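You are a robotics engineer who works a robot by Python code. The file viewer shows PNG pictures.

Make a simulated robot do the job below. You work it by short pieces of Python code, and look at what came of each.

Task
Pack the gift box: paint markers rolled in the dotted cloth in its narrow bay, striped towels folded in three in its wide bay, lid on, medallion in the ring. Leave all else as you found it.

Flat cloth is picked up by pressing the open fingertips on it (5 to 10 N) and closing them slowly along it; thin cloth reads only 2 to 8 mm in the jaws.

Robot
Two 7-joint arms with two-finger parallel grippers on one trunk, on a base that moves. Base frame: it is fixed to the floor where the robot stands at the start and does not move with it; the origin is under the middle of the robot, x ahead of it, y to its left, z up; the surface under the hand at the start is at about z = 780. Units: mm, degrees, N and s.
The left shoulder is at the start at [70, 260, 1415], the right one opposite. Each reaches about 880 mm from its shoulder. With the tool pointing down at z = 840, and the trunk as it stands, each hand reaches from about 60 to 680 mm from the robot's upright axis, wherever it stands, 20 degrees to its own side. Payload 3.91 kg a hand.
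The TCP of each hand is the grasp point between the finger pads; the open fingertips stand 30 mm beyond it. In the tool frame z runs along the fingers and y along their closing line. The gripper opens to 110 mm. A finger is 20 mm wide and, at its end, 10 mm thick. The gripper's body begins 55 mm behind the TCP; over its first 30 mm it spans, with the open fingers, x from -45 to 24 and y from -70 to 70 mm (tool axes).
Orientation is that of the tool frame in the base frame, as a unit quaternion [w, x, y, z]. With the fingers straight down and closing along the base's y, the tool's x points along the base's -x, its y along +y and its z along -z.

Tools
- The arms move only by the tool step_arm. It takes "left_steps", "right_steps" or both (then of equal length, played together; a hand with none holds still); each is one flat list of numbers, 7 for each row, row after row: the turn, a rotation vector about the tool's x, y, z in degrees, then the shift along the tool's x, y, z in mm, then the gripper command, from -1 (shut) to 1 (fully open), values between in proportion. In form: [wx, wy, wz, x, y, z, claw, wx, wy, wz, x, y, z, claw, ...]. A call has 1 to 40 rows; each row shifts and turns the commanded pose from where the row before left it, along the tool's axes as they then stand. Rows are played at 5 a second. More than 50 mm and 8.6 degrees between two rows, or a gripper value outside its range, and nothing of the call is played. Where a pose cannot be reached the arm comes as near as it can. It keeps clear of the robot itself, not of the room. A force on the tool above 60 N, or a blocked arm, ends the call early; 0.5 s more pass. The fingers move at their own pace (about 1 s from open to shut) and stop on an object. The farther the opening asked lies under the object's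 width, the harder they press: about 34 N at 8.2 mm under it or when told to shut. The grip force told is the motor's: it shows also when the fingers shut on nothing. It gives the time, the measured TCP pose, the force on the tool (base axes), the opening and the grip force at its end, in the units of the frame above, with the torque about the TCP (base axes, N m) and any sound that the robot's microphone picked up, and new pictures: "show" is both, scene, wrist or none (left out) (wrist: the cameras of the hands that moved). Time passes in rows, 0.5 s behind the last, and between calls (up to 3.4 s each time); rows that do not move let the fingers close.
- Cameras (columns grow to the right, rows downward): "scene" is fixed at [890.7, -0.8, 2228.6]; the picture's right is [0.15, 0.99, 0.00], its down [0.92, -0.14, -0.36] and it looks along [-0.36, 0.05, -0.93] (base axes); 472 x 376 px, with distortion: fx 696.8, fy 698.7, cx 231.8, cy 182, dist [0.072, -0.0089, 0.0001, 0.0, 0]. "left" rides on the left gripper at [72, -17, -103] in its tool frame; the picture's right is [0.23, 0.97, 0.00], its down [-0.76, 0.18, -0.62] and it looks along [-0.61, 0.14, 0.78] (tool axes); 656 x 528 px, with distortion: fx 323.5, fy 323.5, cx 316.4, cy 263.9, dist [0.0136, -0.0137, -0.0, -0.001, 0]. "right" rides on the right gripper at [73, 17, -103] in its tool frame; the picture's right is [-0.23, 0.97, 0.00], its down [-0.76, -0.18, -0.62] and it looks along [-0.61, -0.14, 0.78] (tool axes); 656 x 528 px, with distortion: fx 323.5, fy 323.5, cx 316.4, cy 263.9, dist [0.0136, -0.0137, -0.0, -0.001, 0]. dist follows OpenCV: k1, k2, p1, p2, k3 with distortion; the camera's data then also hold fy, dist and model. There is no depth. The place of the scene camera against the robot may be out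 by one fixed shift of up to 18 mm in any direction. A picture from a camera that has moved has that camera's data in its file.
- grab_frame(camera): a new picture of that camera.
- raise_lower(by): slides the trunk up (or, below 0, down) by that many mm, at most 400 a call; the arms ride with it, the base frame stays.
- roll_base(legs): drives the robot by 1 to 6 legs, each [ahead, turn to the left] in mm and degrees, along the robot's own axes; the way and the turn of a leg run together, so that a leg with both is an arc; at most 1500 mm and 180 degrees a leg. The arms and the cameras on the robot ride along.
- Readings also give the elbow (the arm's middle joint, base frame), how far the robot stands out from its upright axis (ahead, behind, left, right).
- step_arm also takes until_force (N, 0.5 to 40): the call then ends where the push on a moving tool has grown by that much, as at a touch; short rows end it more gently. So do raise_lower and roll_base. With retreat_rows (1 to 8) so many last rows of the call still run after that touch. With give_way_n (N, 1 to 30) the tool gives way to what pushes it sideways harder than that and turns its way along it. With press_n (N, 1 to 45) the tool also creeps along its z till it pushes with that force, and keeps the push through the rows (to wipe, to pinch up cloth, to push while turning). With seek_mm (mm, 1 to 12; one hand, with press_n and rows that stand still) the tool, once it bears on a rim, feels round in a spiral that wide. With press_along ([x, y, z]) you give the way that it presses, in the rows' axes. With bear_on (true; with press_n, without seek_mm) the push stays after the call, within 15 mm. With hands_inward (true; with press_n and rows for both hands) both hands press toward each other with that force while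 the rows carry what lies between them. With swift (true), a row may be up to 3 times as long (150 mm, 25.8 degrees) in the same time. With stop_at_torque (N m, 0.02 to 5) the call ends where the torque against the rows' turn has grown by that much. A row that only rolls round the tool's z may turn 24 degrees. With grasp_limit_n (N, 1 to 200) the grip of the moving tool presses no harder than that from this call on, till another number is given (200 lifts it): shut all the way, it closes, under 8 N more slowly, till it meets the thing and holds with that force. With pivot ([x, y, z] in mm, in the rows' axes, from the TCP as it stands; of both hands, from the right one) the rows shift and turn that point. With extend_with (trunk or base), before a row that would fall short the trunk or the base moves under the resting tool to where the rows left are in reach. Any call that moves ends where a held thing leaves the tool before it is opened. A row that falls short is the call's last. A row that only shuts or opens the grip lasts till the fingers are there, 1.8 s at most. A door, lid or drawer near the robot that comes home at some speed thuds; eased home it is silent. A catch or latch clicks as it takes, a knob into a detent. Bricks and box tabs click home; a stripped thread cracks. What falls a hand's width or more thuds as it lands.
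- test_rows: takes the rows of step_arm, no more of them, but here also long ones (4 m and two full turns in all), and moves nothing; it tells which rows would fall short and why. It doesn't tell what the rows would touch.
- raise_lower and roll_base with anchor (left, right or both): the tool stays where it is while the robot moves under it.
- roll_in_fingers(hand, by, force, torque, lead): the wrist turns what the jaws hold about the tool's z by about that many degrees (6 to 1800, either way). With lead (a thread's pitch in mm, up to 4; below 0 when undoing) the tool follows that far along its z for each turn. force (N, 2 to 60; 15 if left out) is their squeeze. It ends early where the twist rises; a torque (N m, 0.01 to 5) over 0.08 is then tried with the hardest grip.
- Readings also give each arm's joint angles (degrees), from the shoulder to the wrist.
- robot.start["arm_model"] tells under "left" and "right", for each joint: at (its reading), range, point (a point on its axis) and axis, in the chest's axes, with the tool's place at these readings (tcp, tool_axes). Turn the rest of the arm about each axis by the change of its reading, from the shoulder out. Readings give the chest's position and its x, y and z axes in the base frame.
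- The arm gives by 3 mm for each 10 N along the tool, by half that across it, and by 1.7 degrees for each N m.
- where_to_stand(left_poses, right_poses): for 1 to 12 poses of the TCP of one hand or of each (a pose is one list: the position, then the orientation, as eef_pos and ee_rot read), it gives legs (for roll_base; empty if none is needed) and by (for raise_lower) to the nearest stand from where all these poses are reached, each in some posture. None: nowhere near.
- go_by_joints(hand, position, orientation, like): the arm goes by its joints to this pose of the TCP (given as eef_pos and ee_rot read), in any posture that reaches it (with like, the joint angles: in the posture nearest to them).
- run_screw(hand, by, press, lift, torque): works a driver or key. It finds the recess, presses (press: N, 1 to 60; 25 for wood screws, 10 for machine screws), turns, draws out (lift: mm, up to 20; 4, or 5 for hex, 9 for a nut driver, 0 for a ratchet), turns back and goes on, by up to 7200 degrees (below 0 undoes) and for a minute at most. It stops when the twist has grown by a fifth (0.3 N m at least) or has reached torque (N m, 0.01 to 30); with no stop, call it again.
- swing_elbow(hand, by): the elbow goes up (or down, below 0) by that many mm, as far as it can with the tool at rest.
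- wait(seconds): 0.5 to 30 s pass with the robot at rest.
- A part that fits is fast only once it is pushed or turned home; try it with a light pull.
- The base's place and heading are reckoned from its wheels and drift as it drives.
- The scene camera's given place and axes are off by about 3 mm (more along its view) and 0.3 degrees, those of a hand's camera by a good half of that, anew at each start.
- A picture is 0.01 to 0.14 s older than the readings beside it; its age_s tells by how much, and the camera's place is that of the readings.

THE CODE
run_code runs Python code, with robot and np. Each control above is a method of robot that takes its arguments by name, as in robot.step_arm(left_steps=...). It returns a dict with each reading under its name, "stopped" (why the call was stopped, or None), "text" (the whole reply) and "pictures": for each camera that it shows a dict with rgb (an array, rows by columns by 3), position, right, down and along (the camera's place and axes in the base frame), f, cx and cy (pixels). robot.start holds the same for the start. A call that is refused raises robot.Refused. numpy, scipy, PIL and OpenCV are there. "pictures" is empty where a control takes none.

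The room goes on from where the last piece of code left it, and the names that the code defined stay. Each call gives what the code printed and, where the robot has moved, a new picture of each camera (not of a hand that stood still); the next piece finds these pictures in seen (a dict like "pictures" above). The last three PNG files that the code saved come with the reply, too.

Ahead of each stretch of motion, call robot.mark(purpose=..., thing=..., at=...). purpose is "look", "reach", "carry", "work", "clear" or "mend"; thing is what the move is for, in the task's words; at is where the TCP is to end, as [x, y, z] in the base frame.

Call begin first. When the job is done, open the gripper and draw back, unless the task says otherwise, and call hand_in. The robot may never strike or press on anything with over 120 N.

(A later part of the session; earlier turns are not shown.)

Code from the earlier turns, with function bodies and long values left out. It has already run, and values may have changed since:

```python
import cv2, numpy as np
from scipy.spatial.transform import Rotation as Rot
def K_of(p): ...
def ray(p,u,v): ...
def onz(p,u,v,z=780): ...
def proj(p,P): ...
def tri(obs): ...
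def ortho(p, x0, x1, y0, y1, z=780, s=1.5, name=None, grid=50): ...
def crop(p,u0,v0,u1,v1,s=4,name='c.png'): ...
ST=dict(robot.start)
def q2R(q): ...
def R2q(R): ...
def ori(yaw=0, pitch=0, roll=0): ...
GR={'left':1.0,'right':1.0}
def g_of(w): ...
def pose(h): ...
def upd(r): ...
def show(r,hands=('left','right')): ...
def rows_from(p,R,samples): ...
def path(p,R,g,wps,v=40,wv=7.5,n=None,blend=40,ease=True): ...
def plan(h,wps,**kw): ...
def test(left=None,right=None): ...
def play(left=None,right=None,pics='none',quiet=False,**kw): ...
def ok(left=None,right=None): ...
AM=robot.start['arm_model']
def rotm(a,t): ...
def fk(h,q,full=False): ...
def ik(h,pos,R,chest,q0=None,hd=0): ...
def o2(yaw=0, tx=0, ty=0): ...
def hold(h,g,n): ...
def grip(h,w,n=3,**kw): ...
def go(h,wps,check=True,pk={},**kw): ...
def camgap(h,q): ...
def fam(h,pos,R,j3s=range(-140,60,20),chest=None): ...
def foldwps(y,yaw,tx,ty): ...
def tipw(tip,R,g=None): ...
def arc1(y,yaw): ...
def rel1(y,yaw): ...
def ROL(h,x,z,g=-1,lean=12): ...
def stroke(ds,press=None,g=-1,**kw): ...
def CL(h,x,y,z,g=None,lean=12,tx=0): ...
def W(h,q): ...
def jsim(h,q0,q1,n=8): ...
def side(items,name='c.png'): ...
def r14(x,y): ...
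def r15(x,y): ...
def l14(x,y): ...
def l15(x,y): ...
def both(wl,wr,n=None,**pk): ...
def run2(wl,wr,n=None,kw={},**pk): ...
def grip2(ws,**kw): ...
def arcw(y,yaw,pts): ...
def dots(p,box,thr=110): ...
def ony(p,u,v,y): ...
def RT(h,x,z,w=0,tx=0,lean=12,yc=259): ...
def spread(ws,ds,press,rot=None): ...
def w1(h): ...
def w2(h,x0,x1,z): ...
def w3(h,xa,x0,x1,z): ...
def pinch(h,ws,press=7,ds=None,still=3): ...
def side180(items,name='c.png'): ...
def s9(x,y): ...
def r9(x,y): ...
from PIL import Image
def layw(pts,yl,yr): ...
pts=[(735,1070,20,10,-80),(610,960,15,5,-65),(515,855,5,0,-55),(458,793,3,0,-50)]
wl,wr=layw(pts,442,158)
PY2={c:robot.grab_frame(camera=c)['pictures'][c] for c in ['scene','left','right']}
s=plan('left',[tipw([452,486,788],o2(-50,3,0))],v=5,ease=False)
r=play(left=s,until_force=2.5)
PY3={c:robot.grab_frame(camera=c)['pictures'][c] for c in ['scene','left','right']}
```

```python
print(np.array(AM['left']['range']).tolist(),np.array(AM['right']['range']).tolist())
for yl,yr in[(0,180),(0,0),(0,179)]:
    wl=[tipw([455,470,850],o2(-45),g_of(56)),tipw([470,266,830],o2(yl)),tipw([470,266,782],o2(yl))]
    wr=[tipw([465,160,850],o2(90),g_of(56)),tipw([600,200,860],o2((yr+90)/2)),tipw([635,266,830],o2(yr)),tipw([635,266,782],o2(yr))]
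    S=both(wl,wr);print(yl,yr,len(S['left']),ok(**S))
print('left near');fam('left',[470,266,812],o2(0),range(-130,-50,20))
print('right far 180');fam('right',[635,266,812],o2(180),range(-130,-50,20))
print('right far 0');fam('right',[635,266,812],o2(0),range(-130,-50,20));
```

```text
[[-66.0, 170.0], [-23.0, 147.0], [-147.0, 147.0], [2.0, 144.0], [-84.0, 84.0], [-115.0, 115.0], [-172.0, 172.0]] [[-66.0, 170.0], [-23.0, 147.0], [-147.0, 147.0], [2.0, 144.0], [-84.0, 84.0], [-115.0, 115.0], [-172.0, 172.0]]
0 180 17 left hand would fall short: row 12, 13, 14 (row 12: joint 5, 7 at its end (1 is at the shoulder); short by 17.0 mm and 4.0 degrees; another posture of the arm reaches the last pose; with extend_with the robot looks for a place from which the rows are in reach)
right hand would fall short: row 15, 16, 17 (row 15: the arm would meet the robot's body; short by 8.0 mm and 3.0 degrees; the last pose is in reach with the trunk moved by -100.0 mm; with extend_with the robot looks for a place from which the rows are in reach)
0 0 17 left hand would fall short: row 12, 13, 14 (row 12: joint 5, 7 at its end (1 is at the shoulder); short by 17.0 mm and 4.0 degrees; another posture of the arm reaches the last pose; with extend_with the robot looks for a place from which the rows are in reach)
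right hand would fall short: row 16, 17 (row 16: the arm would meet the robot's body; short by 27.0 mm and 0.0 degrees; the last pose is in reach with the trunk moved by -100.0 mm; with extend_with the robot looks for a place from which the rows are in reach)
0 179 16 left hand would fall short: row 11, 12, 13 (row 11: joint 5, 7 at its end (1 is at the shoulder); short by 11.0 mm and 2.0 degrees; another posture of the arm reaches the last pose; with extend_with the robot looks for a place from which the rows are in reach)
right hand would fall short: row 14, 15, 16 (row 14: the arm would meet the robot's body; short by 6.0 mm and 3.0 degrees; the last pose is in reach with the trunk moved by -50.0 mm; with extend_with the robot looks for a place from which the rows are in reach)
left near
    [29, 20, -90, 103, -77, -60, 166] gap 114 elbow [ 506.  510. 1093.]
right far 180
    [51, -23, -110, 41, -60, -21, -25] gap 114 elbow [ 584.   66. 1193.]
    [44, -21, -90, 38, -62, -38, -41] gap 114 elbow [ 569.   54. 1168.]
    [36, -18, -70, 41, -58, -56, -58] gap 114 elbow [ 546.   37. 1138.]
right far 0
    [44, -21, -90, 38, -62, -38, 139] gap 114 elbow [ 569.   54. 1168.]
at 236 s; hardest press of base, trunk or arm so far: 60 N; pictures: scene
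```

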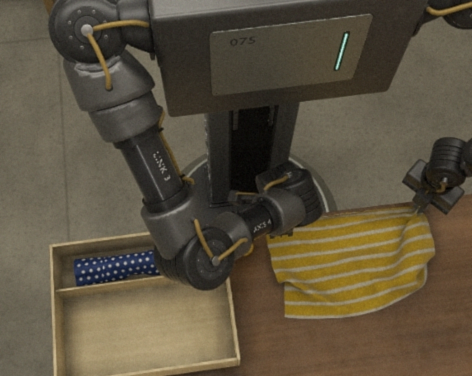

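```python
def qs(h,pos,R,hd,cz=1413,xy=(260,151),q0=None):
    q,e=ik(h,pos,R,[xy[0],xy[1],cz],q0 if q0 is not None else ST[h+'_joint angles'],hd)
    el=Rot.from_euler('z',hd,degrees=True).apply(fk(h,q,True)[2][3])+[xy[0],xy[1],cz]
    return np.round(q).astype(int).tolist(),round(e,1),np.round(el).astype(int).tolist()
for y in (266,385):
  for hd in (10,20,30):
    for cz in (1413,1340):
        print(y,hd,cz,'L',qs('left',[470,y,812],o2(-15),hd,cz),'R',qs('right',[635,y,812],o2(165),hd,cz))
```

```text
266 10 1413 L ([30, 14, -89, 97, -80, -59, 142], 0.0, [460, 510, 1089]) R ([61, -15, -127, 60, -52, -11, 16], 0.0, [652, 83, 1223])
266 10 1340 L ([50, 9, -108, 112, -82, -45, 170], 12.0, [556, 498, 1088]) R ([66, -11, -115, 75, -64, -17, 22], 0.0, [682, 61, 1181])
266 20 1413 L ([33, 7, -91, 91, -79, -57, 134], 0.0, [423, 504, 1094]) R ([62, -4, -125, 72, -52, -17, 24], 0.0, [700, 92, 1223])
266 20 1340 L ([53, 0, -112, 107, -82, -41, 167], 0.0, [525, 494, 1105]) R ([68, -1, -116, 86, -63, -20, 32], 0.0, [728, 78, 1185])
266 30 1413 L ([29, 1, -84, 84, -82, -61, 119], 0.0, [363, 485, 1083]) R ([61, 7, -122, 82, -52, -24, 30], 0.0, [741, 107, 1218])
266 30 1340 L ([53, -6, -111, 101, -82, -39, 155], 0.0, [477, 500, 1107]) R ([68, 10, -116, 96, -62, -25, 40], 0.0, [767, 101, 1184])
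385 10 1413 L ([27, 33, -81, 105, -70, -56, 122], 0.0, [404, 622, 1116]) R ([28, -21, -53, 42, -31, -70, -70], 26.1, [523, 94, 1119])
385 10 1340 L ([49, 30, -104, 121, -79, -49, 156], 0.0, [505, 621, 1107]) R ([23, -21, -45, 60, -28, -87, -79], 22.8, [498, 87, 1030])
385 20 1413 L ([26, 24, -74, 98, -78, -58, 113], 0.0, [347, 596, 1096]) R ([47, -21, -83, 27, -59, -36, -20], 0.0, [595, 171, 1181])
385 20 1340 L ([50, 22, -101, 114, -82, -44, 148], 0.0, [454, 621, 1103]) R ([64, -18, -110, 53, -66, -13, 18], 0.0, [656, 173, 1176])
385 30 1413 L ([41, 16, -95, 93, -70, -47, 115], 0.0, [364, 597, 1131]) R ([63, -13, -128, 55, -50, -5, 30], 0.0, [671, 211, 1231])
385 30 1340 L ([52, 14, -101, 107, -81, -41, 139], 0.0, [412, 613, 1107]) R ([67, -6, -112, 69, -64, -15, 31], 0.0, [710, 189, 1183])
at 236 s; hardest press of base, trunk or arm so far: 60 N; pictures: none, as the robot has not moved
```

```python
robot.mark(purpose='clear',thing='yellow striped towel, let go of the corners',at=[480,400,900])
wl=[tipw([452,479,795],o2(-50,3),g_of(40)),tipw([452,479,835],o2(-50),g_of(56)),tipw([480,420,880],o2(-40),g_of(56))]
wr=[tipw([454,158,799],o2(90,3),g_of(40)),tipw([455,158,845],o2(90),g_of(56)),tipw([600,120,900],o2(125),g_of(56))]
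Sl=plan('left',wl[:1],n=3,ease=False);Sr=plan('right',wr[:1],n=3,ease=False)
Sl+=path(*Sl[-1],wl[1:],n=8);Sr+=path(*Sr[-1],wr[1:],n=8)
print(ok(Sl,Sr))
r=play(Sl,Sr)
PY4={c:robot.grab_frame(camera=c)['pictures'][c] for c in ['scene','left','right']}
ortho(PY4['scene'],400,750,50,560,781,2,'c.png');
```

```text
every row is in reach
t 238.6 stopped: None
left [479.4, 420.6, 909.0] z [-0.0, 0.01, -1.0] y [0.646, 0.763, 0.002] F [0.8, 0.1, -0.9] T [-0.01, 0.12, 0.0] w 55.9 gf 0.0 J [49.6, 43.5, -107.2, 130.4, -72.7, -51.1, 133.6]
right [600.5, 120.0, 930.1] z [-0.0, -0.0, -1.0] y [-0.82, -0.572, 0.004] F [-0.6, 0.0, 1.0] T [0.0, -0.1, 0.0] w 56.1 gf 0.0 J [73.2, -0.9, -118.5, 103.1, -66.0, -22.3, 68.3]
at 239 s; hardest press of base, trunk or arm so far: 60 N; pictures: scene, right, left, c.png
```

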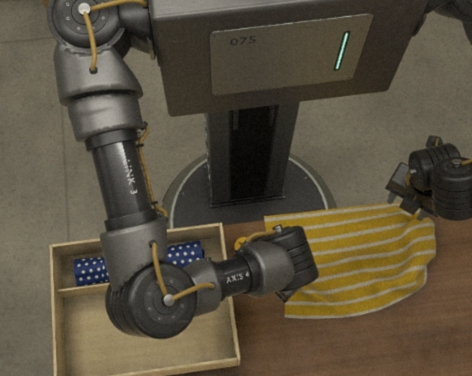

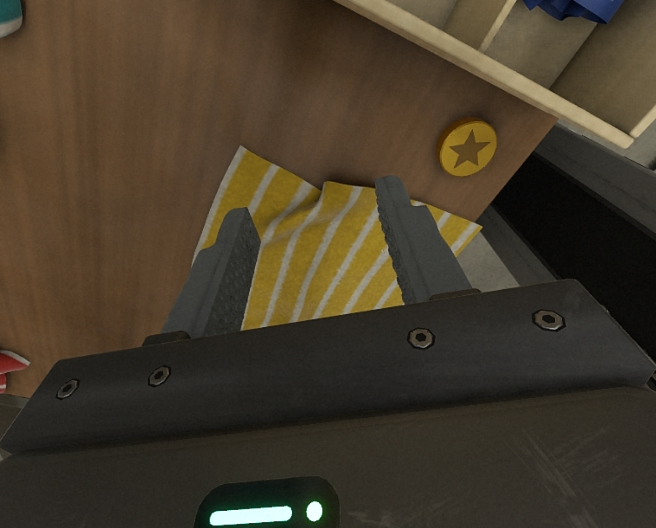

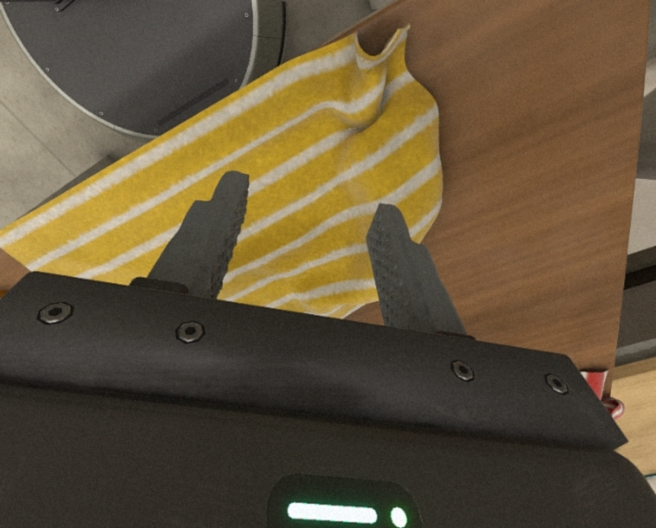

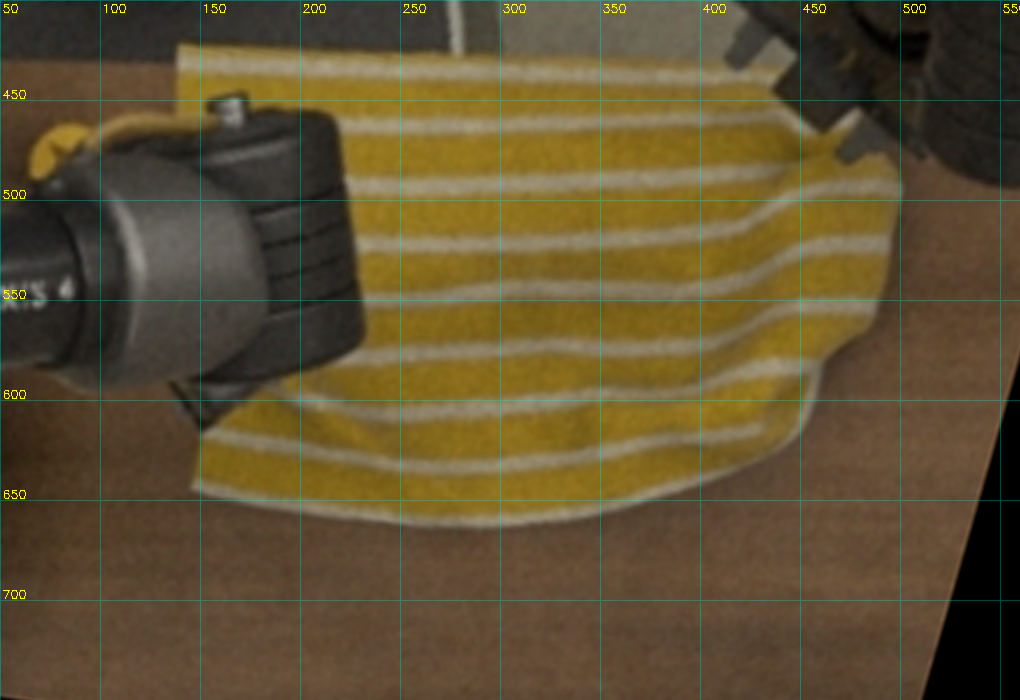

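```python
pr,pl=PY4['right'],PY4['left']
print('C',onz(pr,241,146,782),'B',onz(pr,482,227,782),'pleat',onz(pr,322,183,790))
print('A',onz(pl,409,26,795),onz(pl,409,26,782),'B',onz(pl,0,240,782))
a=ortho(pr,400,700,100,350,782,2.5);b=ortho(pl,400,700,100,560,782,2.5)
Image.fromarray(np.hstack([a,b])).save('c.png')
```

```text
C [649.9 150.8 782. ] B [428.7 141.7 782. ] pleat [582.2 152.5 790. ]
A [443.2 496.1 795. ] [444.9 498.6 782. ] B [429.2 145.9 782. ]
at 239 s; hardest press of base, trunk or arm so far: 60 N; pictures: c.png
```

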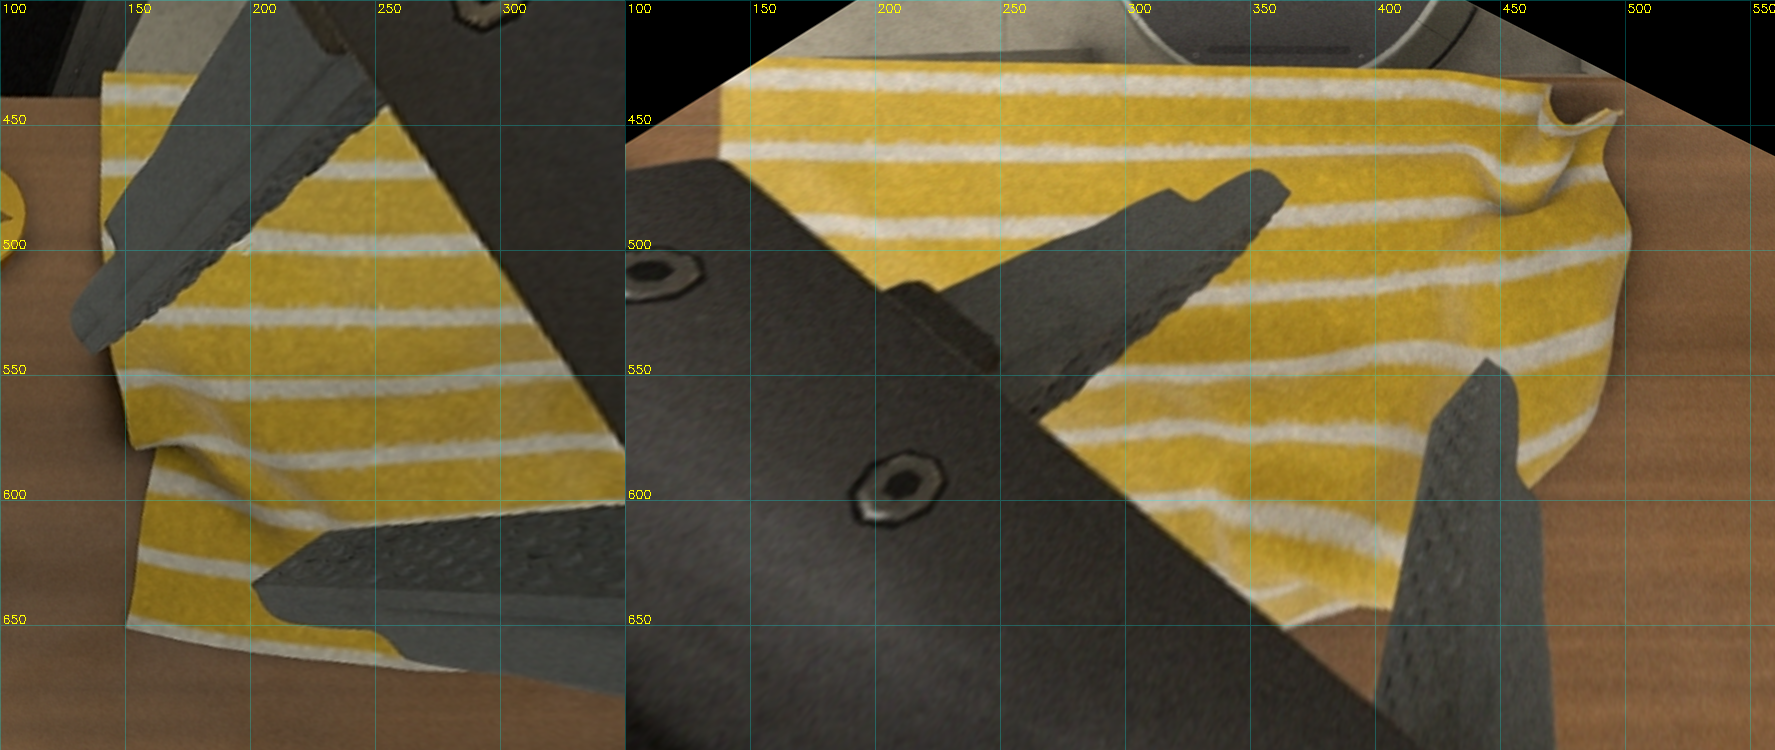

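```python
robot.mark(purpose='reach',thing='yellow striped towel, third line',at=[456,261,812])
r=upd(robot.roll_base(legs=[[0,15]]));show(r);print(r['robot x, y, heading'])
YL,YR=-8,176
wl=[tipw([452,285,835],o2(YL)),tipw([456,261,800],o2(YL))]
wr=[tipw([632,262,835],o2(YR-8)),tipw([637,270,800],o2(YR))]
S=both(wl,wr);print(len(S['left']),ok(**S))
```

```text
t 240.0 stopped: None
left [402.8, 468.1, 908.7] z [-0.0, 0.0, -1.0] y [0.422, 0.907, 0.001] F [0.3, -0.2, 0.2] T [0.03, 0.04, 0.01] w 55.9 gf 0.1 J [49.5, 43.6, -107.0, 130.3, -72.5, -51.0, 133.2]
right [597.4, 208.7, 930.3] z [-0.0, -0.0, -1.0] y [-0.636, -0.771, 0.003] F [0.1, -0.2, 1.0] T [0.02, 0.0, 0.0] w 56.1 gf 0.1 J [73.3, -0.7, -118.6, 103.4, -65.9, -22.4, 67.9]
[261.4, 150.3, 14.9]
8 every row is in reach
at 240 s; hardest press of base, trunk or arm so far: 60 N; pictures: scene, right, left
```

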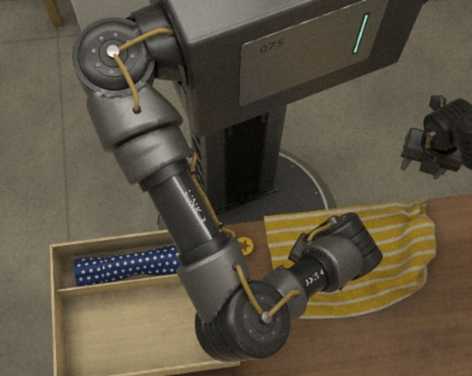

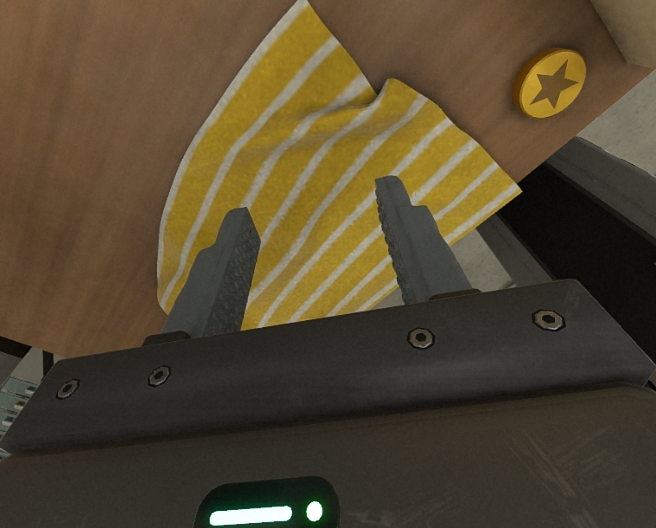

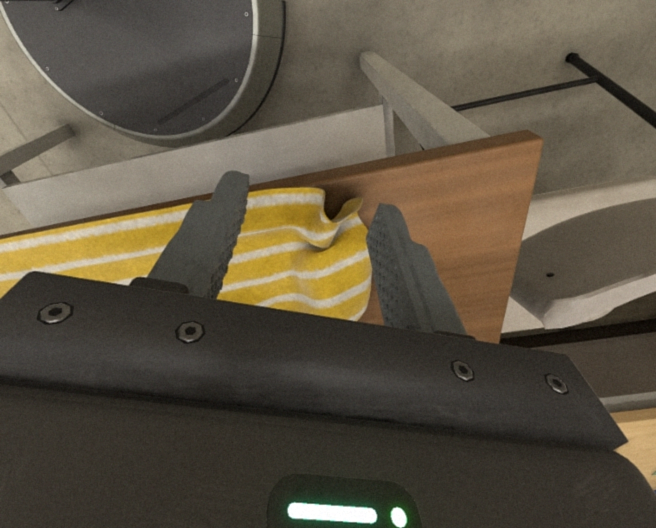

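```python
wl=[tipw([452,280,825],o2(YL)),tipw([456,261,800],o2(YL)),tipw([456,261,783.5],o2(YL))]
wr=[tipw([632,265,825],o2(YR-4)),tipw([637,270,800],o2(YR)),tipw([637,270,783.5],o2(YR))]
r=run2(wl,wr,n=11)
print(r['left_elbow'],r['right_elbow'],r['chest position'])
```

```text
t 242.6 stopped: None
left [455.3, 261.1, 813.1] z [0.0, 0.0, -1.0] y [0.144, 0.99, 0.004] F [0.6, -0.1, -0.5] T [0.0, 0.08, 0.0] w 55.9 gf 0.0 J [46.0, 4.3, -116.1, 97.8, -67.2, -47.6, 161.1]
right [637.0, 270.4, 813.4] z [0.0, -0.0, -1.0] y [-0.072, -0.997, 0.002] F [-0.8, 0.5, 0.6] T [-0.07, -0.11, 0.0] w 56.1 gf 0.2 J [60.0, -9.3, -121.2, 64.7, -54.9, -16.7, 6.1]
[515.0, 489.0, 1140.0] [673.0, 82.0, 1215.0] [259.9, 151.5, 1413.5]
at 243 s; hardest press of base, trunk or arm so far: 60 N; pictures: scene, right, left
```

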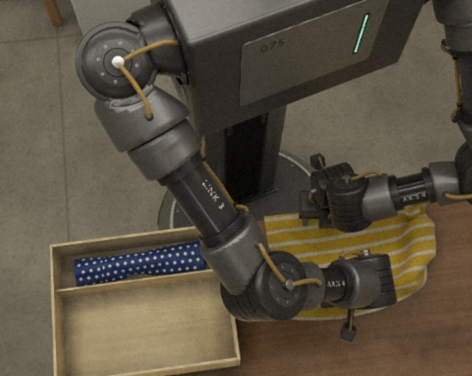

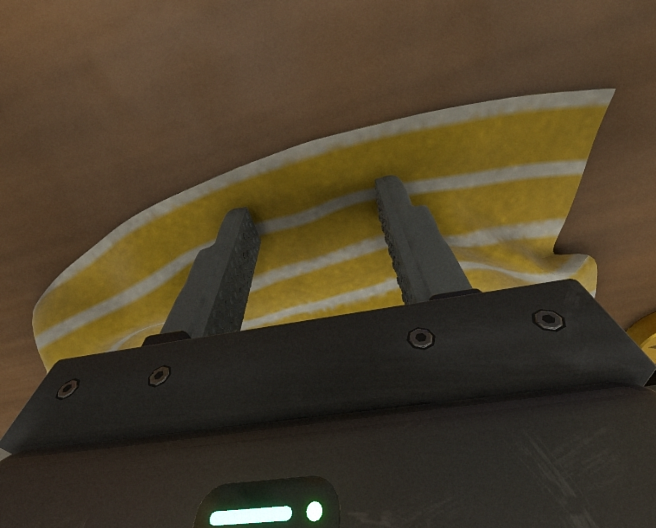

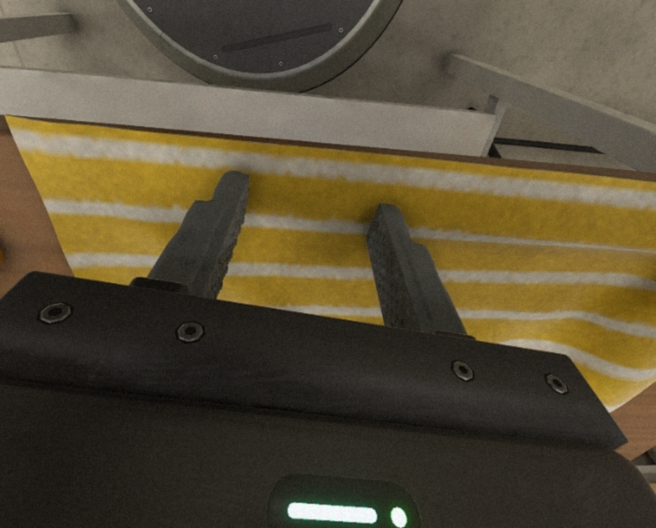

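```python
def pinch2(ws=(46,36,26,16,0),press=7,still=3):
    L=[0,0,0,0,0,0,GR['left']]*still;Rr=[0,0,0,0,0,0,GR['right']]*still
    for w in ws: L+=[0,0,0,0,0,0,g_of(w)];Rr+=[0,0,0,0,0,0,g_of(w)]
    r=upd(robot.step_arm(left_steps=L,right_steps=Rr,press_n=press));GR['left']=GR['right']=g_of(ws[-1]);show(r);return r
robot.mark(purpose='work',thing='yellow striped towel, pinch the third line',at=[456,261,811])
r=pinch2(press=7)
```

```text
t 256.3 stopped: None
left [455.5, 260.5, 811.5] z [-0.0, -0.0, -1.0] y [0.142, 0.99, -0.002] F [0.0, -0.5, 4.6] T [-0.05, 0.09, 0.0] w 2.8 gf 28.1 J [45.6, 4.8, -115.2, 97.3, -66.7, -47.4, 159.5]
right [636.3, 270.3, 811.9] z [0.01, 0.0, -1.0] y [-0.072, -0.997, -0.004] F [-0.3, 0.4, 6.3] T [0.05, -0.12, 0.02] w 2.5 gf 27.0 J [59.7, -9.1, -120.9, 64.6, -54.5, -17.1, 5.6]
left_mean force [0.26, 0.16, 6.85]
right_mean force [-0.35, -0.12, 6.83]
at 256 s; hardest press of base, trunk or arm so far: 60 N; pictures: scene, right, left
```

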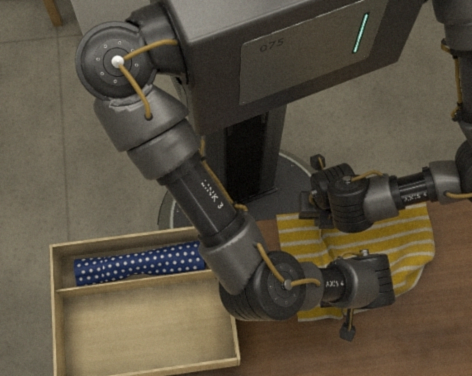

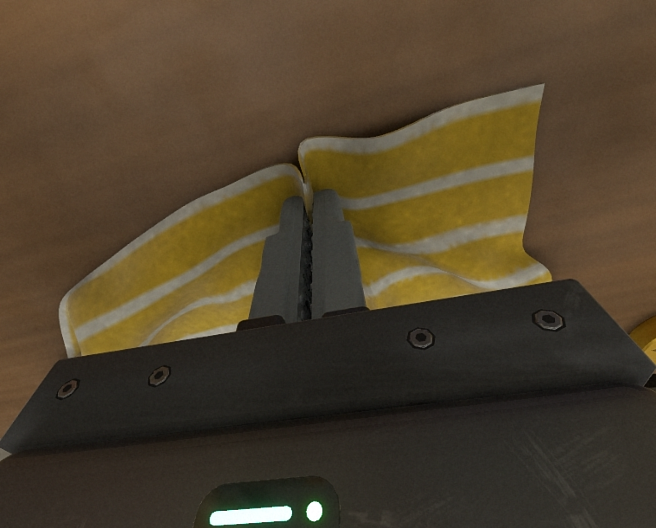

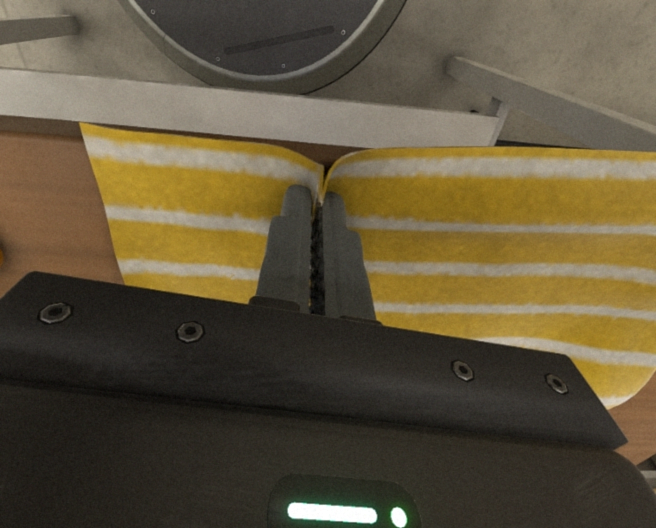

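```python
def pair(c,ang,half,tx=0,lean=0,g=None):
    Rz=Rot.from_euler('z',ang-90,degrees=True);d=Rz.apply([0,half,0]);c=np.array(c,float)
    return tipw(c+d,Rz*o2(-90,tx,-lean),g),tipw(c-d,Rz*o2(90,tx,lean),g)
def pairs(L):
    w=[pair(*a) for a in L];return [a[0] for a in w],[a[1] for a in w]
for lean in (0,10):
    wl,wr=pairs([([548,266,830],178,91),([600,266,960],160,91.5,0,lean/2),([665,262,1120],142,92,0,lean)])
    S=both(wl,wr,v=28);t=ok(**S);print(lean,len(S['left']),t)
    if 'every row' in t: break
```

```text
0 15 left hand would fall short: row 3, 4, 5, 7 (row 3: joint 5, 7 at its end (1 is at the shoulder); short by 20.0 mm and 1.0 degrees; another posture of the arm reaches the last pose; with extend_with the robot looks for a place from which the rows are in reach)
10 15 left hand would fall short: row 3, 4, 5, 7 (row 3: joint 5, 7 at its end (1 is at the shoulder); short by 20.0 mm and 1.0 degrees; another posture of the arm reaches the last pose; with extend_with the robot looks for a place from which the rows are in reach)
at 256 s; hardest press of base, trunk or arm so far: 60 N; pictures: scene
```

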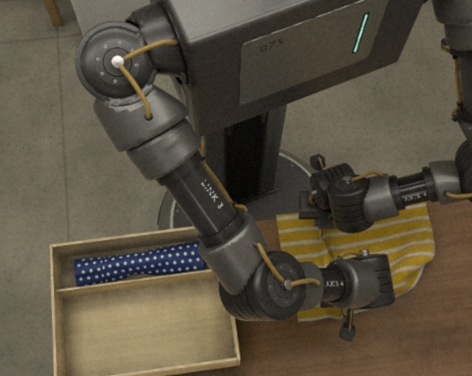

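```python
def pair(c,ang,half,tx=0,lean=0,g=None,dl=0,dr=0):
    Rz=Rot.from_euler('z',ang-90,degrees=True);d=Rz.apply([0,half,0]);c=np.array(c,float)
    return tipw(c+d,Rz*o2(-90+dl,tx,-lean),g),tipw(c-d,Rz*o2(90+dr,tx,lean),g)
for lean in (0,10):
    wl,wr=pairs([([550,266,830],175,91,0,0,None,-13,-5),([600,266,950],156,91.5,0,lean/2,None,-13,0),([665,262,1120],142,92,0,lean,None,-3,0)])
    S=both(wl,wr,v=28);t=ok(**S);print(lean,len(S['left']),t)
    if 'every row' in t: break
if 'every row' in t:
    robot.mark(purpose='carry',thing='yellow striped towel',at=list(wl[-1][0]))
    r=play(**S)
    PY5={c:robot.grab_frame(camera=c)['pictures'][c] for c in ['scene','left','right']}
```

```text
0 15 every row is in reach
t 259.8 stopped: None
left [591.6, 319.3, 1148.0] z [0.0, -0.0, -1.0] y [0.652, 0.758, 0.001] F [0.5, -0.1, -0.6] T [-0.01, 0.04, 0.04] w 2.8 gf 28.4 J [105.1, 7.5, -109.0, 129.2, -67.5, 1.2, 153.8]
right [739.9, 207.2, 1147.0] z [-0.0, -0.0, -1.0] y [-0.613, -0.79, 0.004] F [-0.3, 0.2, 0.0] T [-0.01, -0.03, 0.02] w 2.5 gf 26.6 J [103.2, 8.8, -110.3, 103.8, -69.4, 8.6, 56.8]
at 262 s; hardest press of base, trunk or arm so far: 60 N; pictures: scene, right, left
```

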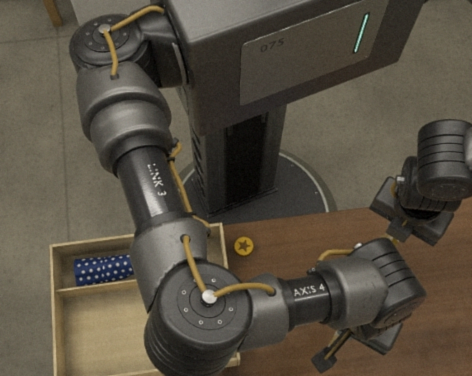

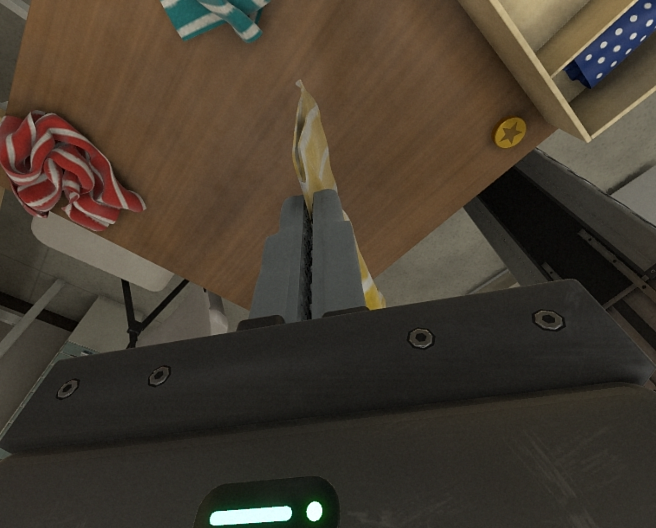

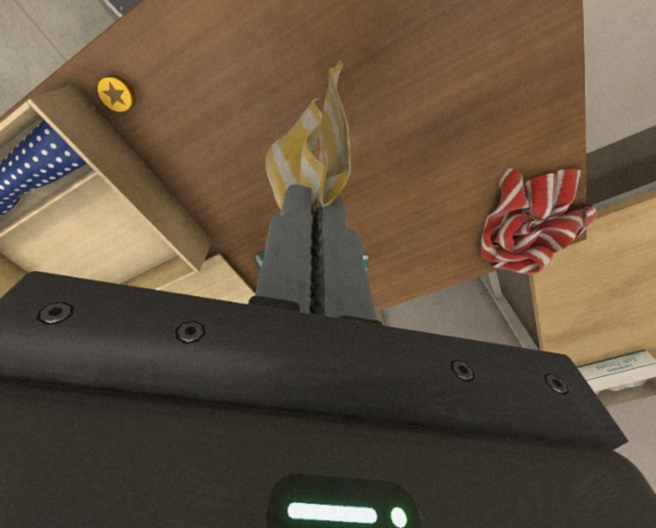

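```python
side([(PY5['right'],260,60,400,320,4),(PY5['left'],240,40,380,240,5)],'d.png')
def hangpts(p,pts,name):
    for n,(u,v) in pts.items():
        o,d=ray(p,u,v);print(name,n,[np.round(o+d*(z-o[2])/d[2]).tolist() for z in (1030,950,890)])
hangpts(PY5['right'],{'low':(300,81)},'R');hangpts(PY5['left'],{'low':(339,62),'flap':(316,100)},'L')
```

```text
R low [[772.0, 183.0, 1030.0], [766.0, 195.0, 950.0], [762.0, 204.0, 890.0]]
L low [[555.0, 354.0, 1030.0], [565.0, 354.0, 950.0], [573.0, 354.0, 890.0]]
L flap [[566.0, 333.0, 1030.0], [581.0, 325.0, 950.0], [592.0, 319.0, 890.0]]
at 262 s; hardest press of base, trunk or arm so far: 60 N; pictures: d.png
```

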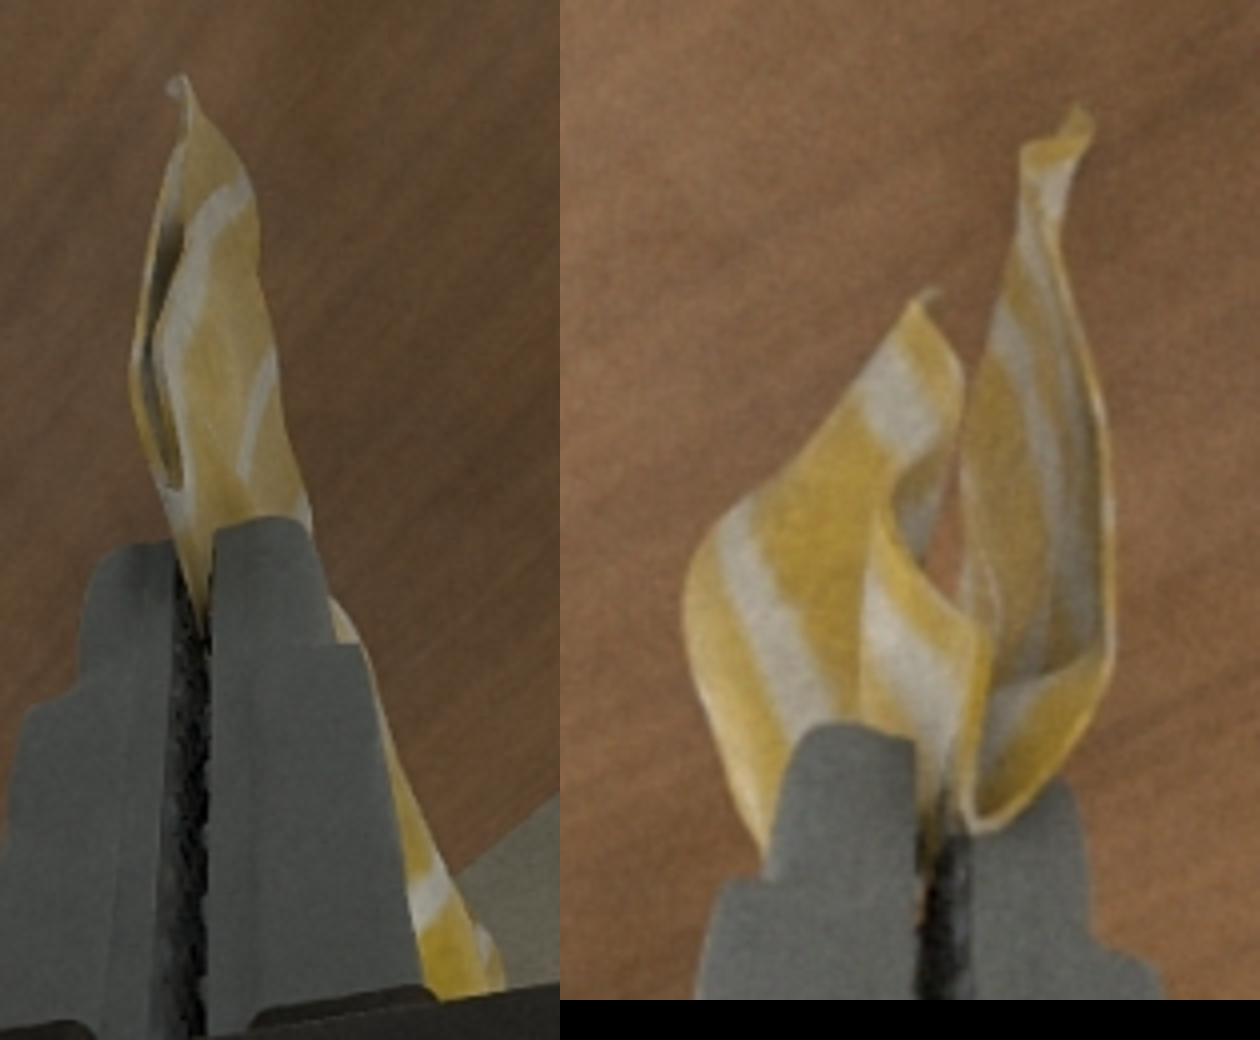

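```python
robot.mark(purpose='carry',thing='yellow striped towel to the wide bay',at=[600,-10,1148])
r=upd(robot.roll_base(legs=[[0,-52]]));show(r);print(r['robot x, y, heading'])
PY6={c:robot.grab_frame(camera=c)['pictures'][c] for c in ['scene','left','right']}
```

```text
t 264.9 stopped: None
left [596.6, -6.6, 1147.8] z [-0.0, -0.0, -1.0] y [0.999, -0.052, 0.0] F [0.4, -0.2, -0.3] T [0.02, 0.05, 0.04] w 3.0 gf 28.4 J [105.0, 7.6, -109.0, 129.2, -67.6, 1.1, 153.4]
right [599.4, -192.1, 1146.9] z [-0.0, -0.0, -1.0] y [-1.0, 0.003, 0.004] F [-0.1, 0.1, 0.4] T [-0.01, -0.03, 0.02] w 2.5 gf 27.7 J [103.1, 8.7, -110.2, 103.8, -69.6, 8.6, 57.3]
[262.8, 147.7, -37.2]
at 266 s; hardest press of base, trunk or arm so far: 60 N; pictures: scene, right, left
```

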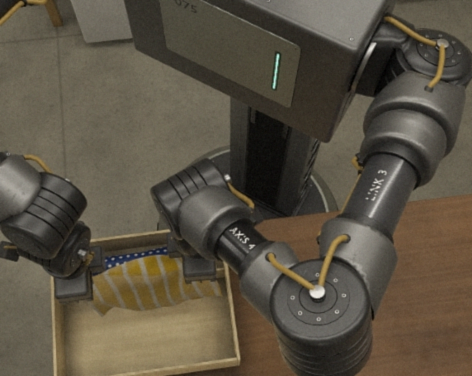

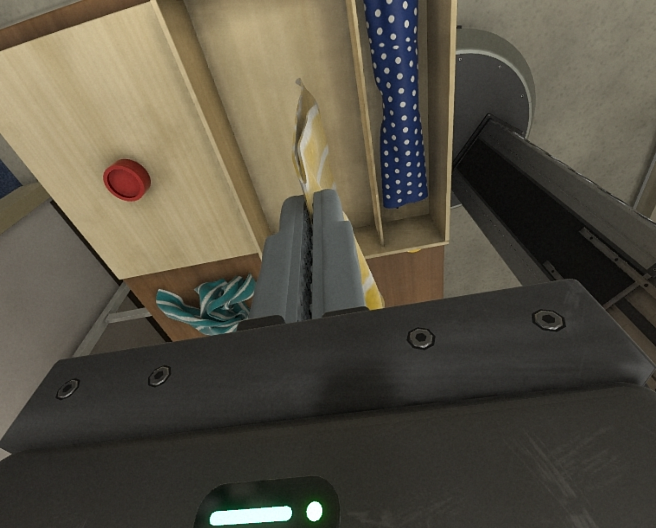

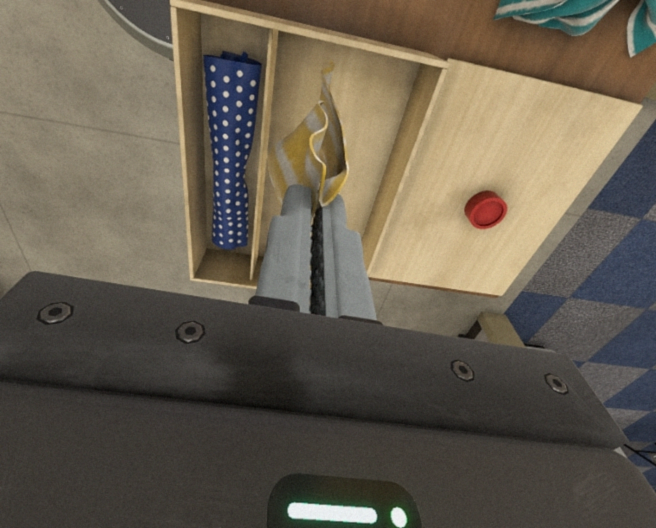

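```python
pl,pr,ps=PY6['left'],PY6['right'],PY6['scene']
print('box corners L',[onz(pl,*uv,869).round(1) for uv in[(171,4),(447,62),(190,281)]])
print('box corners R',[onz(pr,*uv,869).round(1) for uv in[(449,244)]])
side([(ps,60,230,250,330,6)],'c.png')
side([(pr,260,60,400,320,4),(pl,240,40,380,240,5)],'d.png')
```

```text
box corners L [array([452.1,  44.5, 869. ]), array([720.3,  46.3, 869. ]), array([ 447.6, -300.7,  869. ])]
box corners R [array([456.1,  40.2, 869. ])]
at 266 s; hardest press of base, trunk or arm so far: 60 N; pictures: c.png, d.png
```

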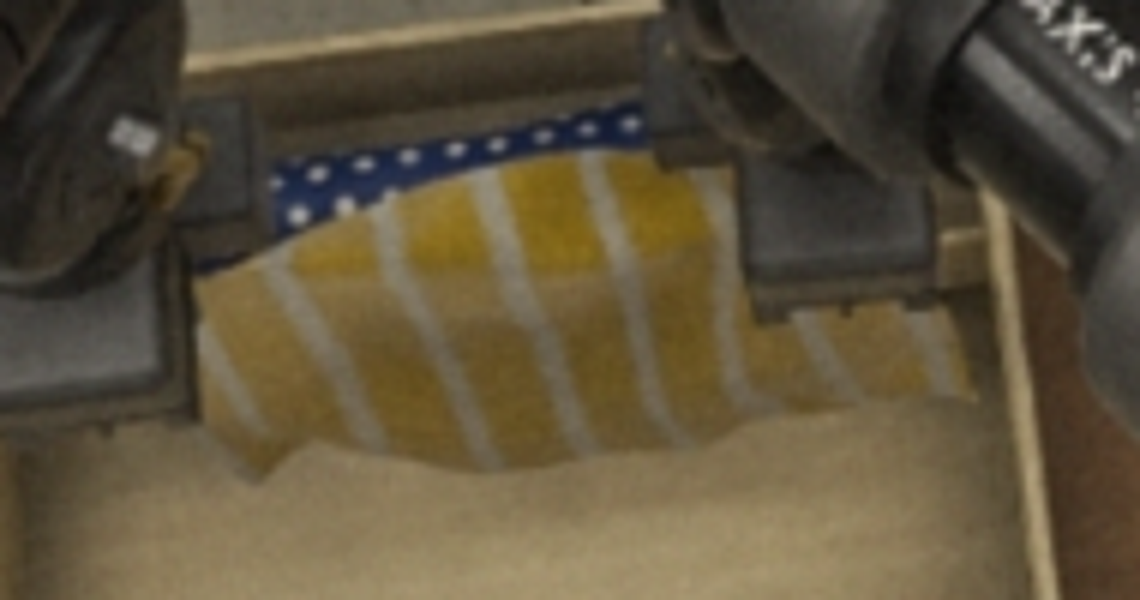

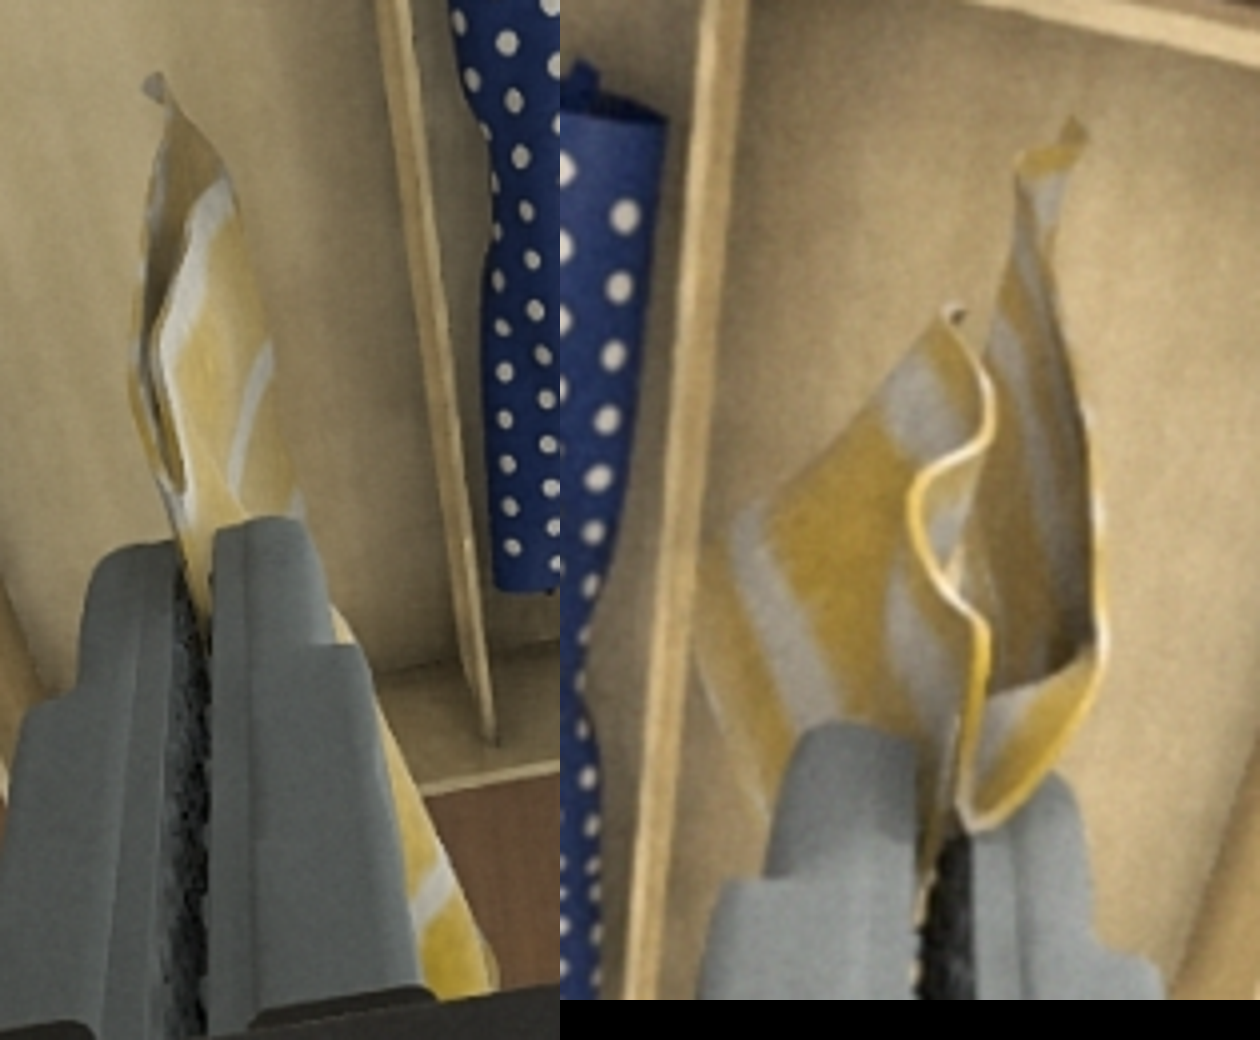

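```python
print(tri([(ps,222.5,297),(pl,343,63.4)]));print(tri([(ps,103,310.3),(pr,298.8,78.8)]))
def bay(z0,xf=573,yc=-135,half=93,L=227,zend=11):
    # z0: top of what lies in the bay; L: cloth from the fingertips to the free end
    return [([xf-6,yc,z0+L+22],90,half,0),([xf+10,yc,z0+L-2],90,half,-5),([xf+70,yc,z0+L-62],90,half,-8),([xf+128,yc,z0+L-118],90,half,0)]
L1=bay(786);wl,wr=pairs(L1);S=both(wl,wr,v=22,blend=15);print(len(S['left']),ok(**S))
L2=L1+[([675,-135,786+98],90,93,8),([630,-135,786+68],90,93,15),([597,-135,786+12],90,93,15)]
wl,wr=pairs(L2);S2=both(wl,wr,v=22,blend=15);print(len(S2['left']),ok(**S2))
```

```text
(array([613.1,  26.5, 904.2]), array([4.1, 4.1]))
(array([ 605.1, -210.2,  896.1]), array([6.1, 6.1]))
15 every row is in reach
22 every row is in reach
at 266 s; hardest press of base, trunk or arm so far: 60 N; pictures: scene
```

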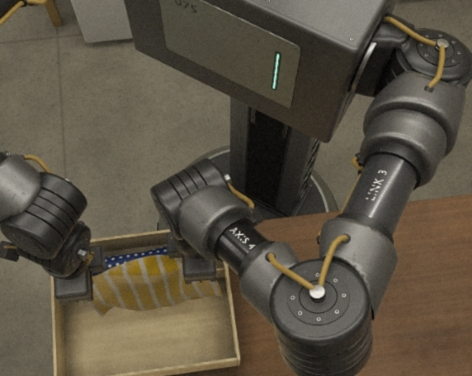

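```python
yc=-140;hf=94;z0=786;Lh=217
L1=[([556,yc,z0+Lh+45],90,hf,0),([553,yc,z0+Lh+2],90,hf,0),([592,yc,z0+Lh-18],90,hf,-4),([650,yc,z0+Lh-68],90,hf,-6),([702,yc,z0+Lh-112],90,hf,0)]
wl,wr=pairs(L1)
robot.mark(purpose='work',thing='yellow striped towel, fold in three in the wide bay',at=list(wl[-1][0]))
r=run2(wl,wr,v=20,blend=12)
PY7={c:robot.grab_frame(camera=c)['pictures'][c] for c in ['scene','left','right']}
side([(PY7['scene'],40,220,260,376,6)],'c.png')
```

```text
t 270.4 stopped: None
left [702.5, -45.3, 920.9] z [-0.0, 0.0, -1.0] y [1.0, 0.0, -0.001] F [0.3, 0.5, -0.1] T [-0.09, 0.05, 0.04] w 3.0 gf 28.8 J [78.8, 9.3, -123.1, 87.0, -54.8, -9.2, 115.2]
right [701.5, -233.6, 920.3] z [0.0, -0.0, -1.0] y [-1.0, -0.006, 0.0] F [-0.1, 0.6, 0.1] T [-0.05, -0.02, 0.03] w 2.5 gf 27.4 J [75.3, -9.8, -125.5, 41.9, -56.5, 12.7, 23.0]
at 271 s; hardest press of base, trunk or arm so far: 60 N; pictures: scene, right, left, c.png
```

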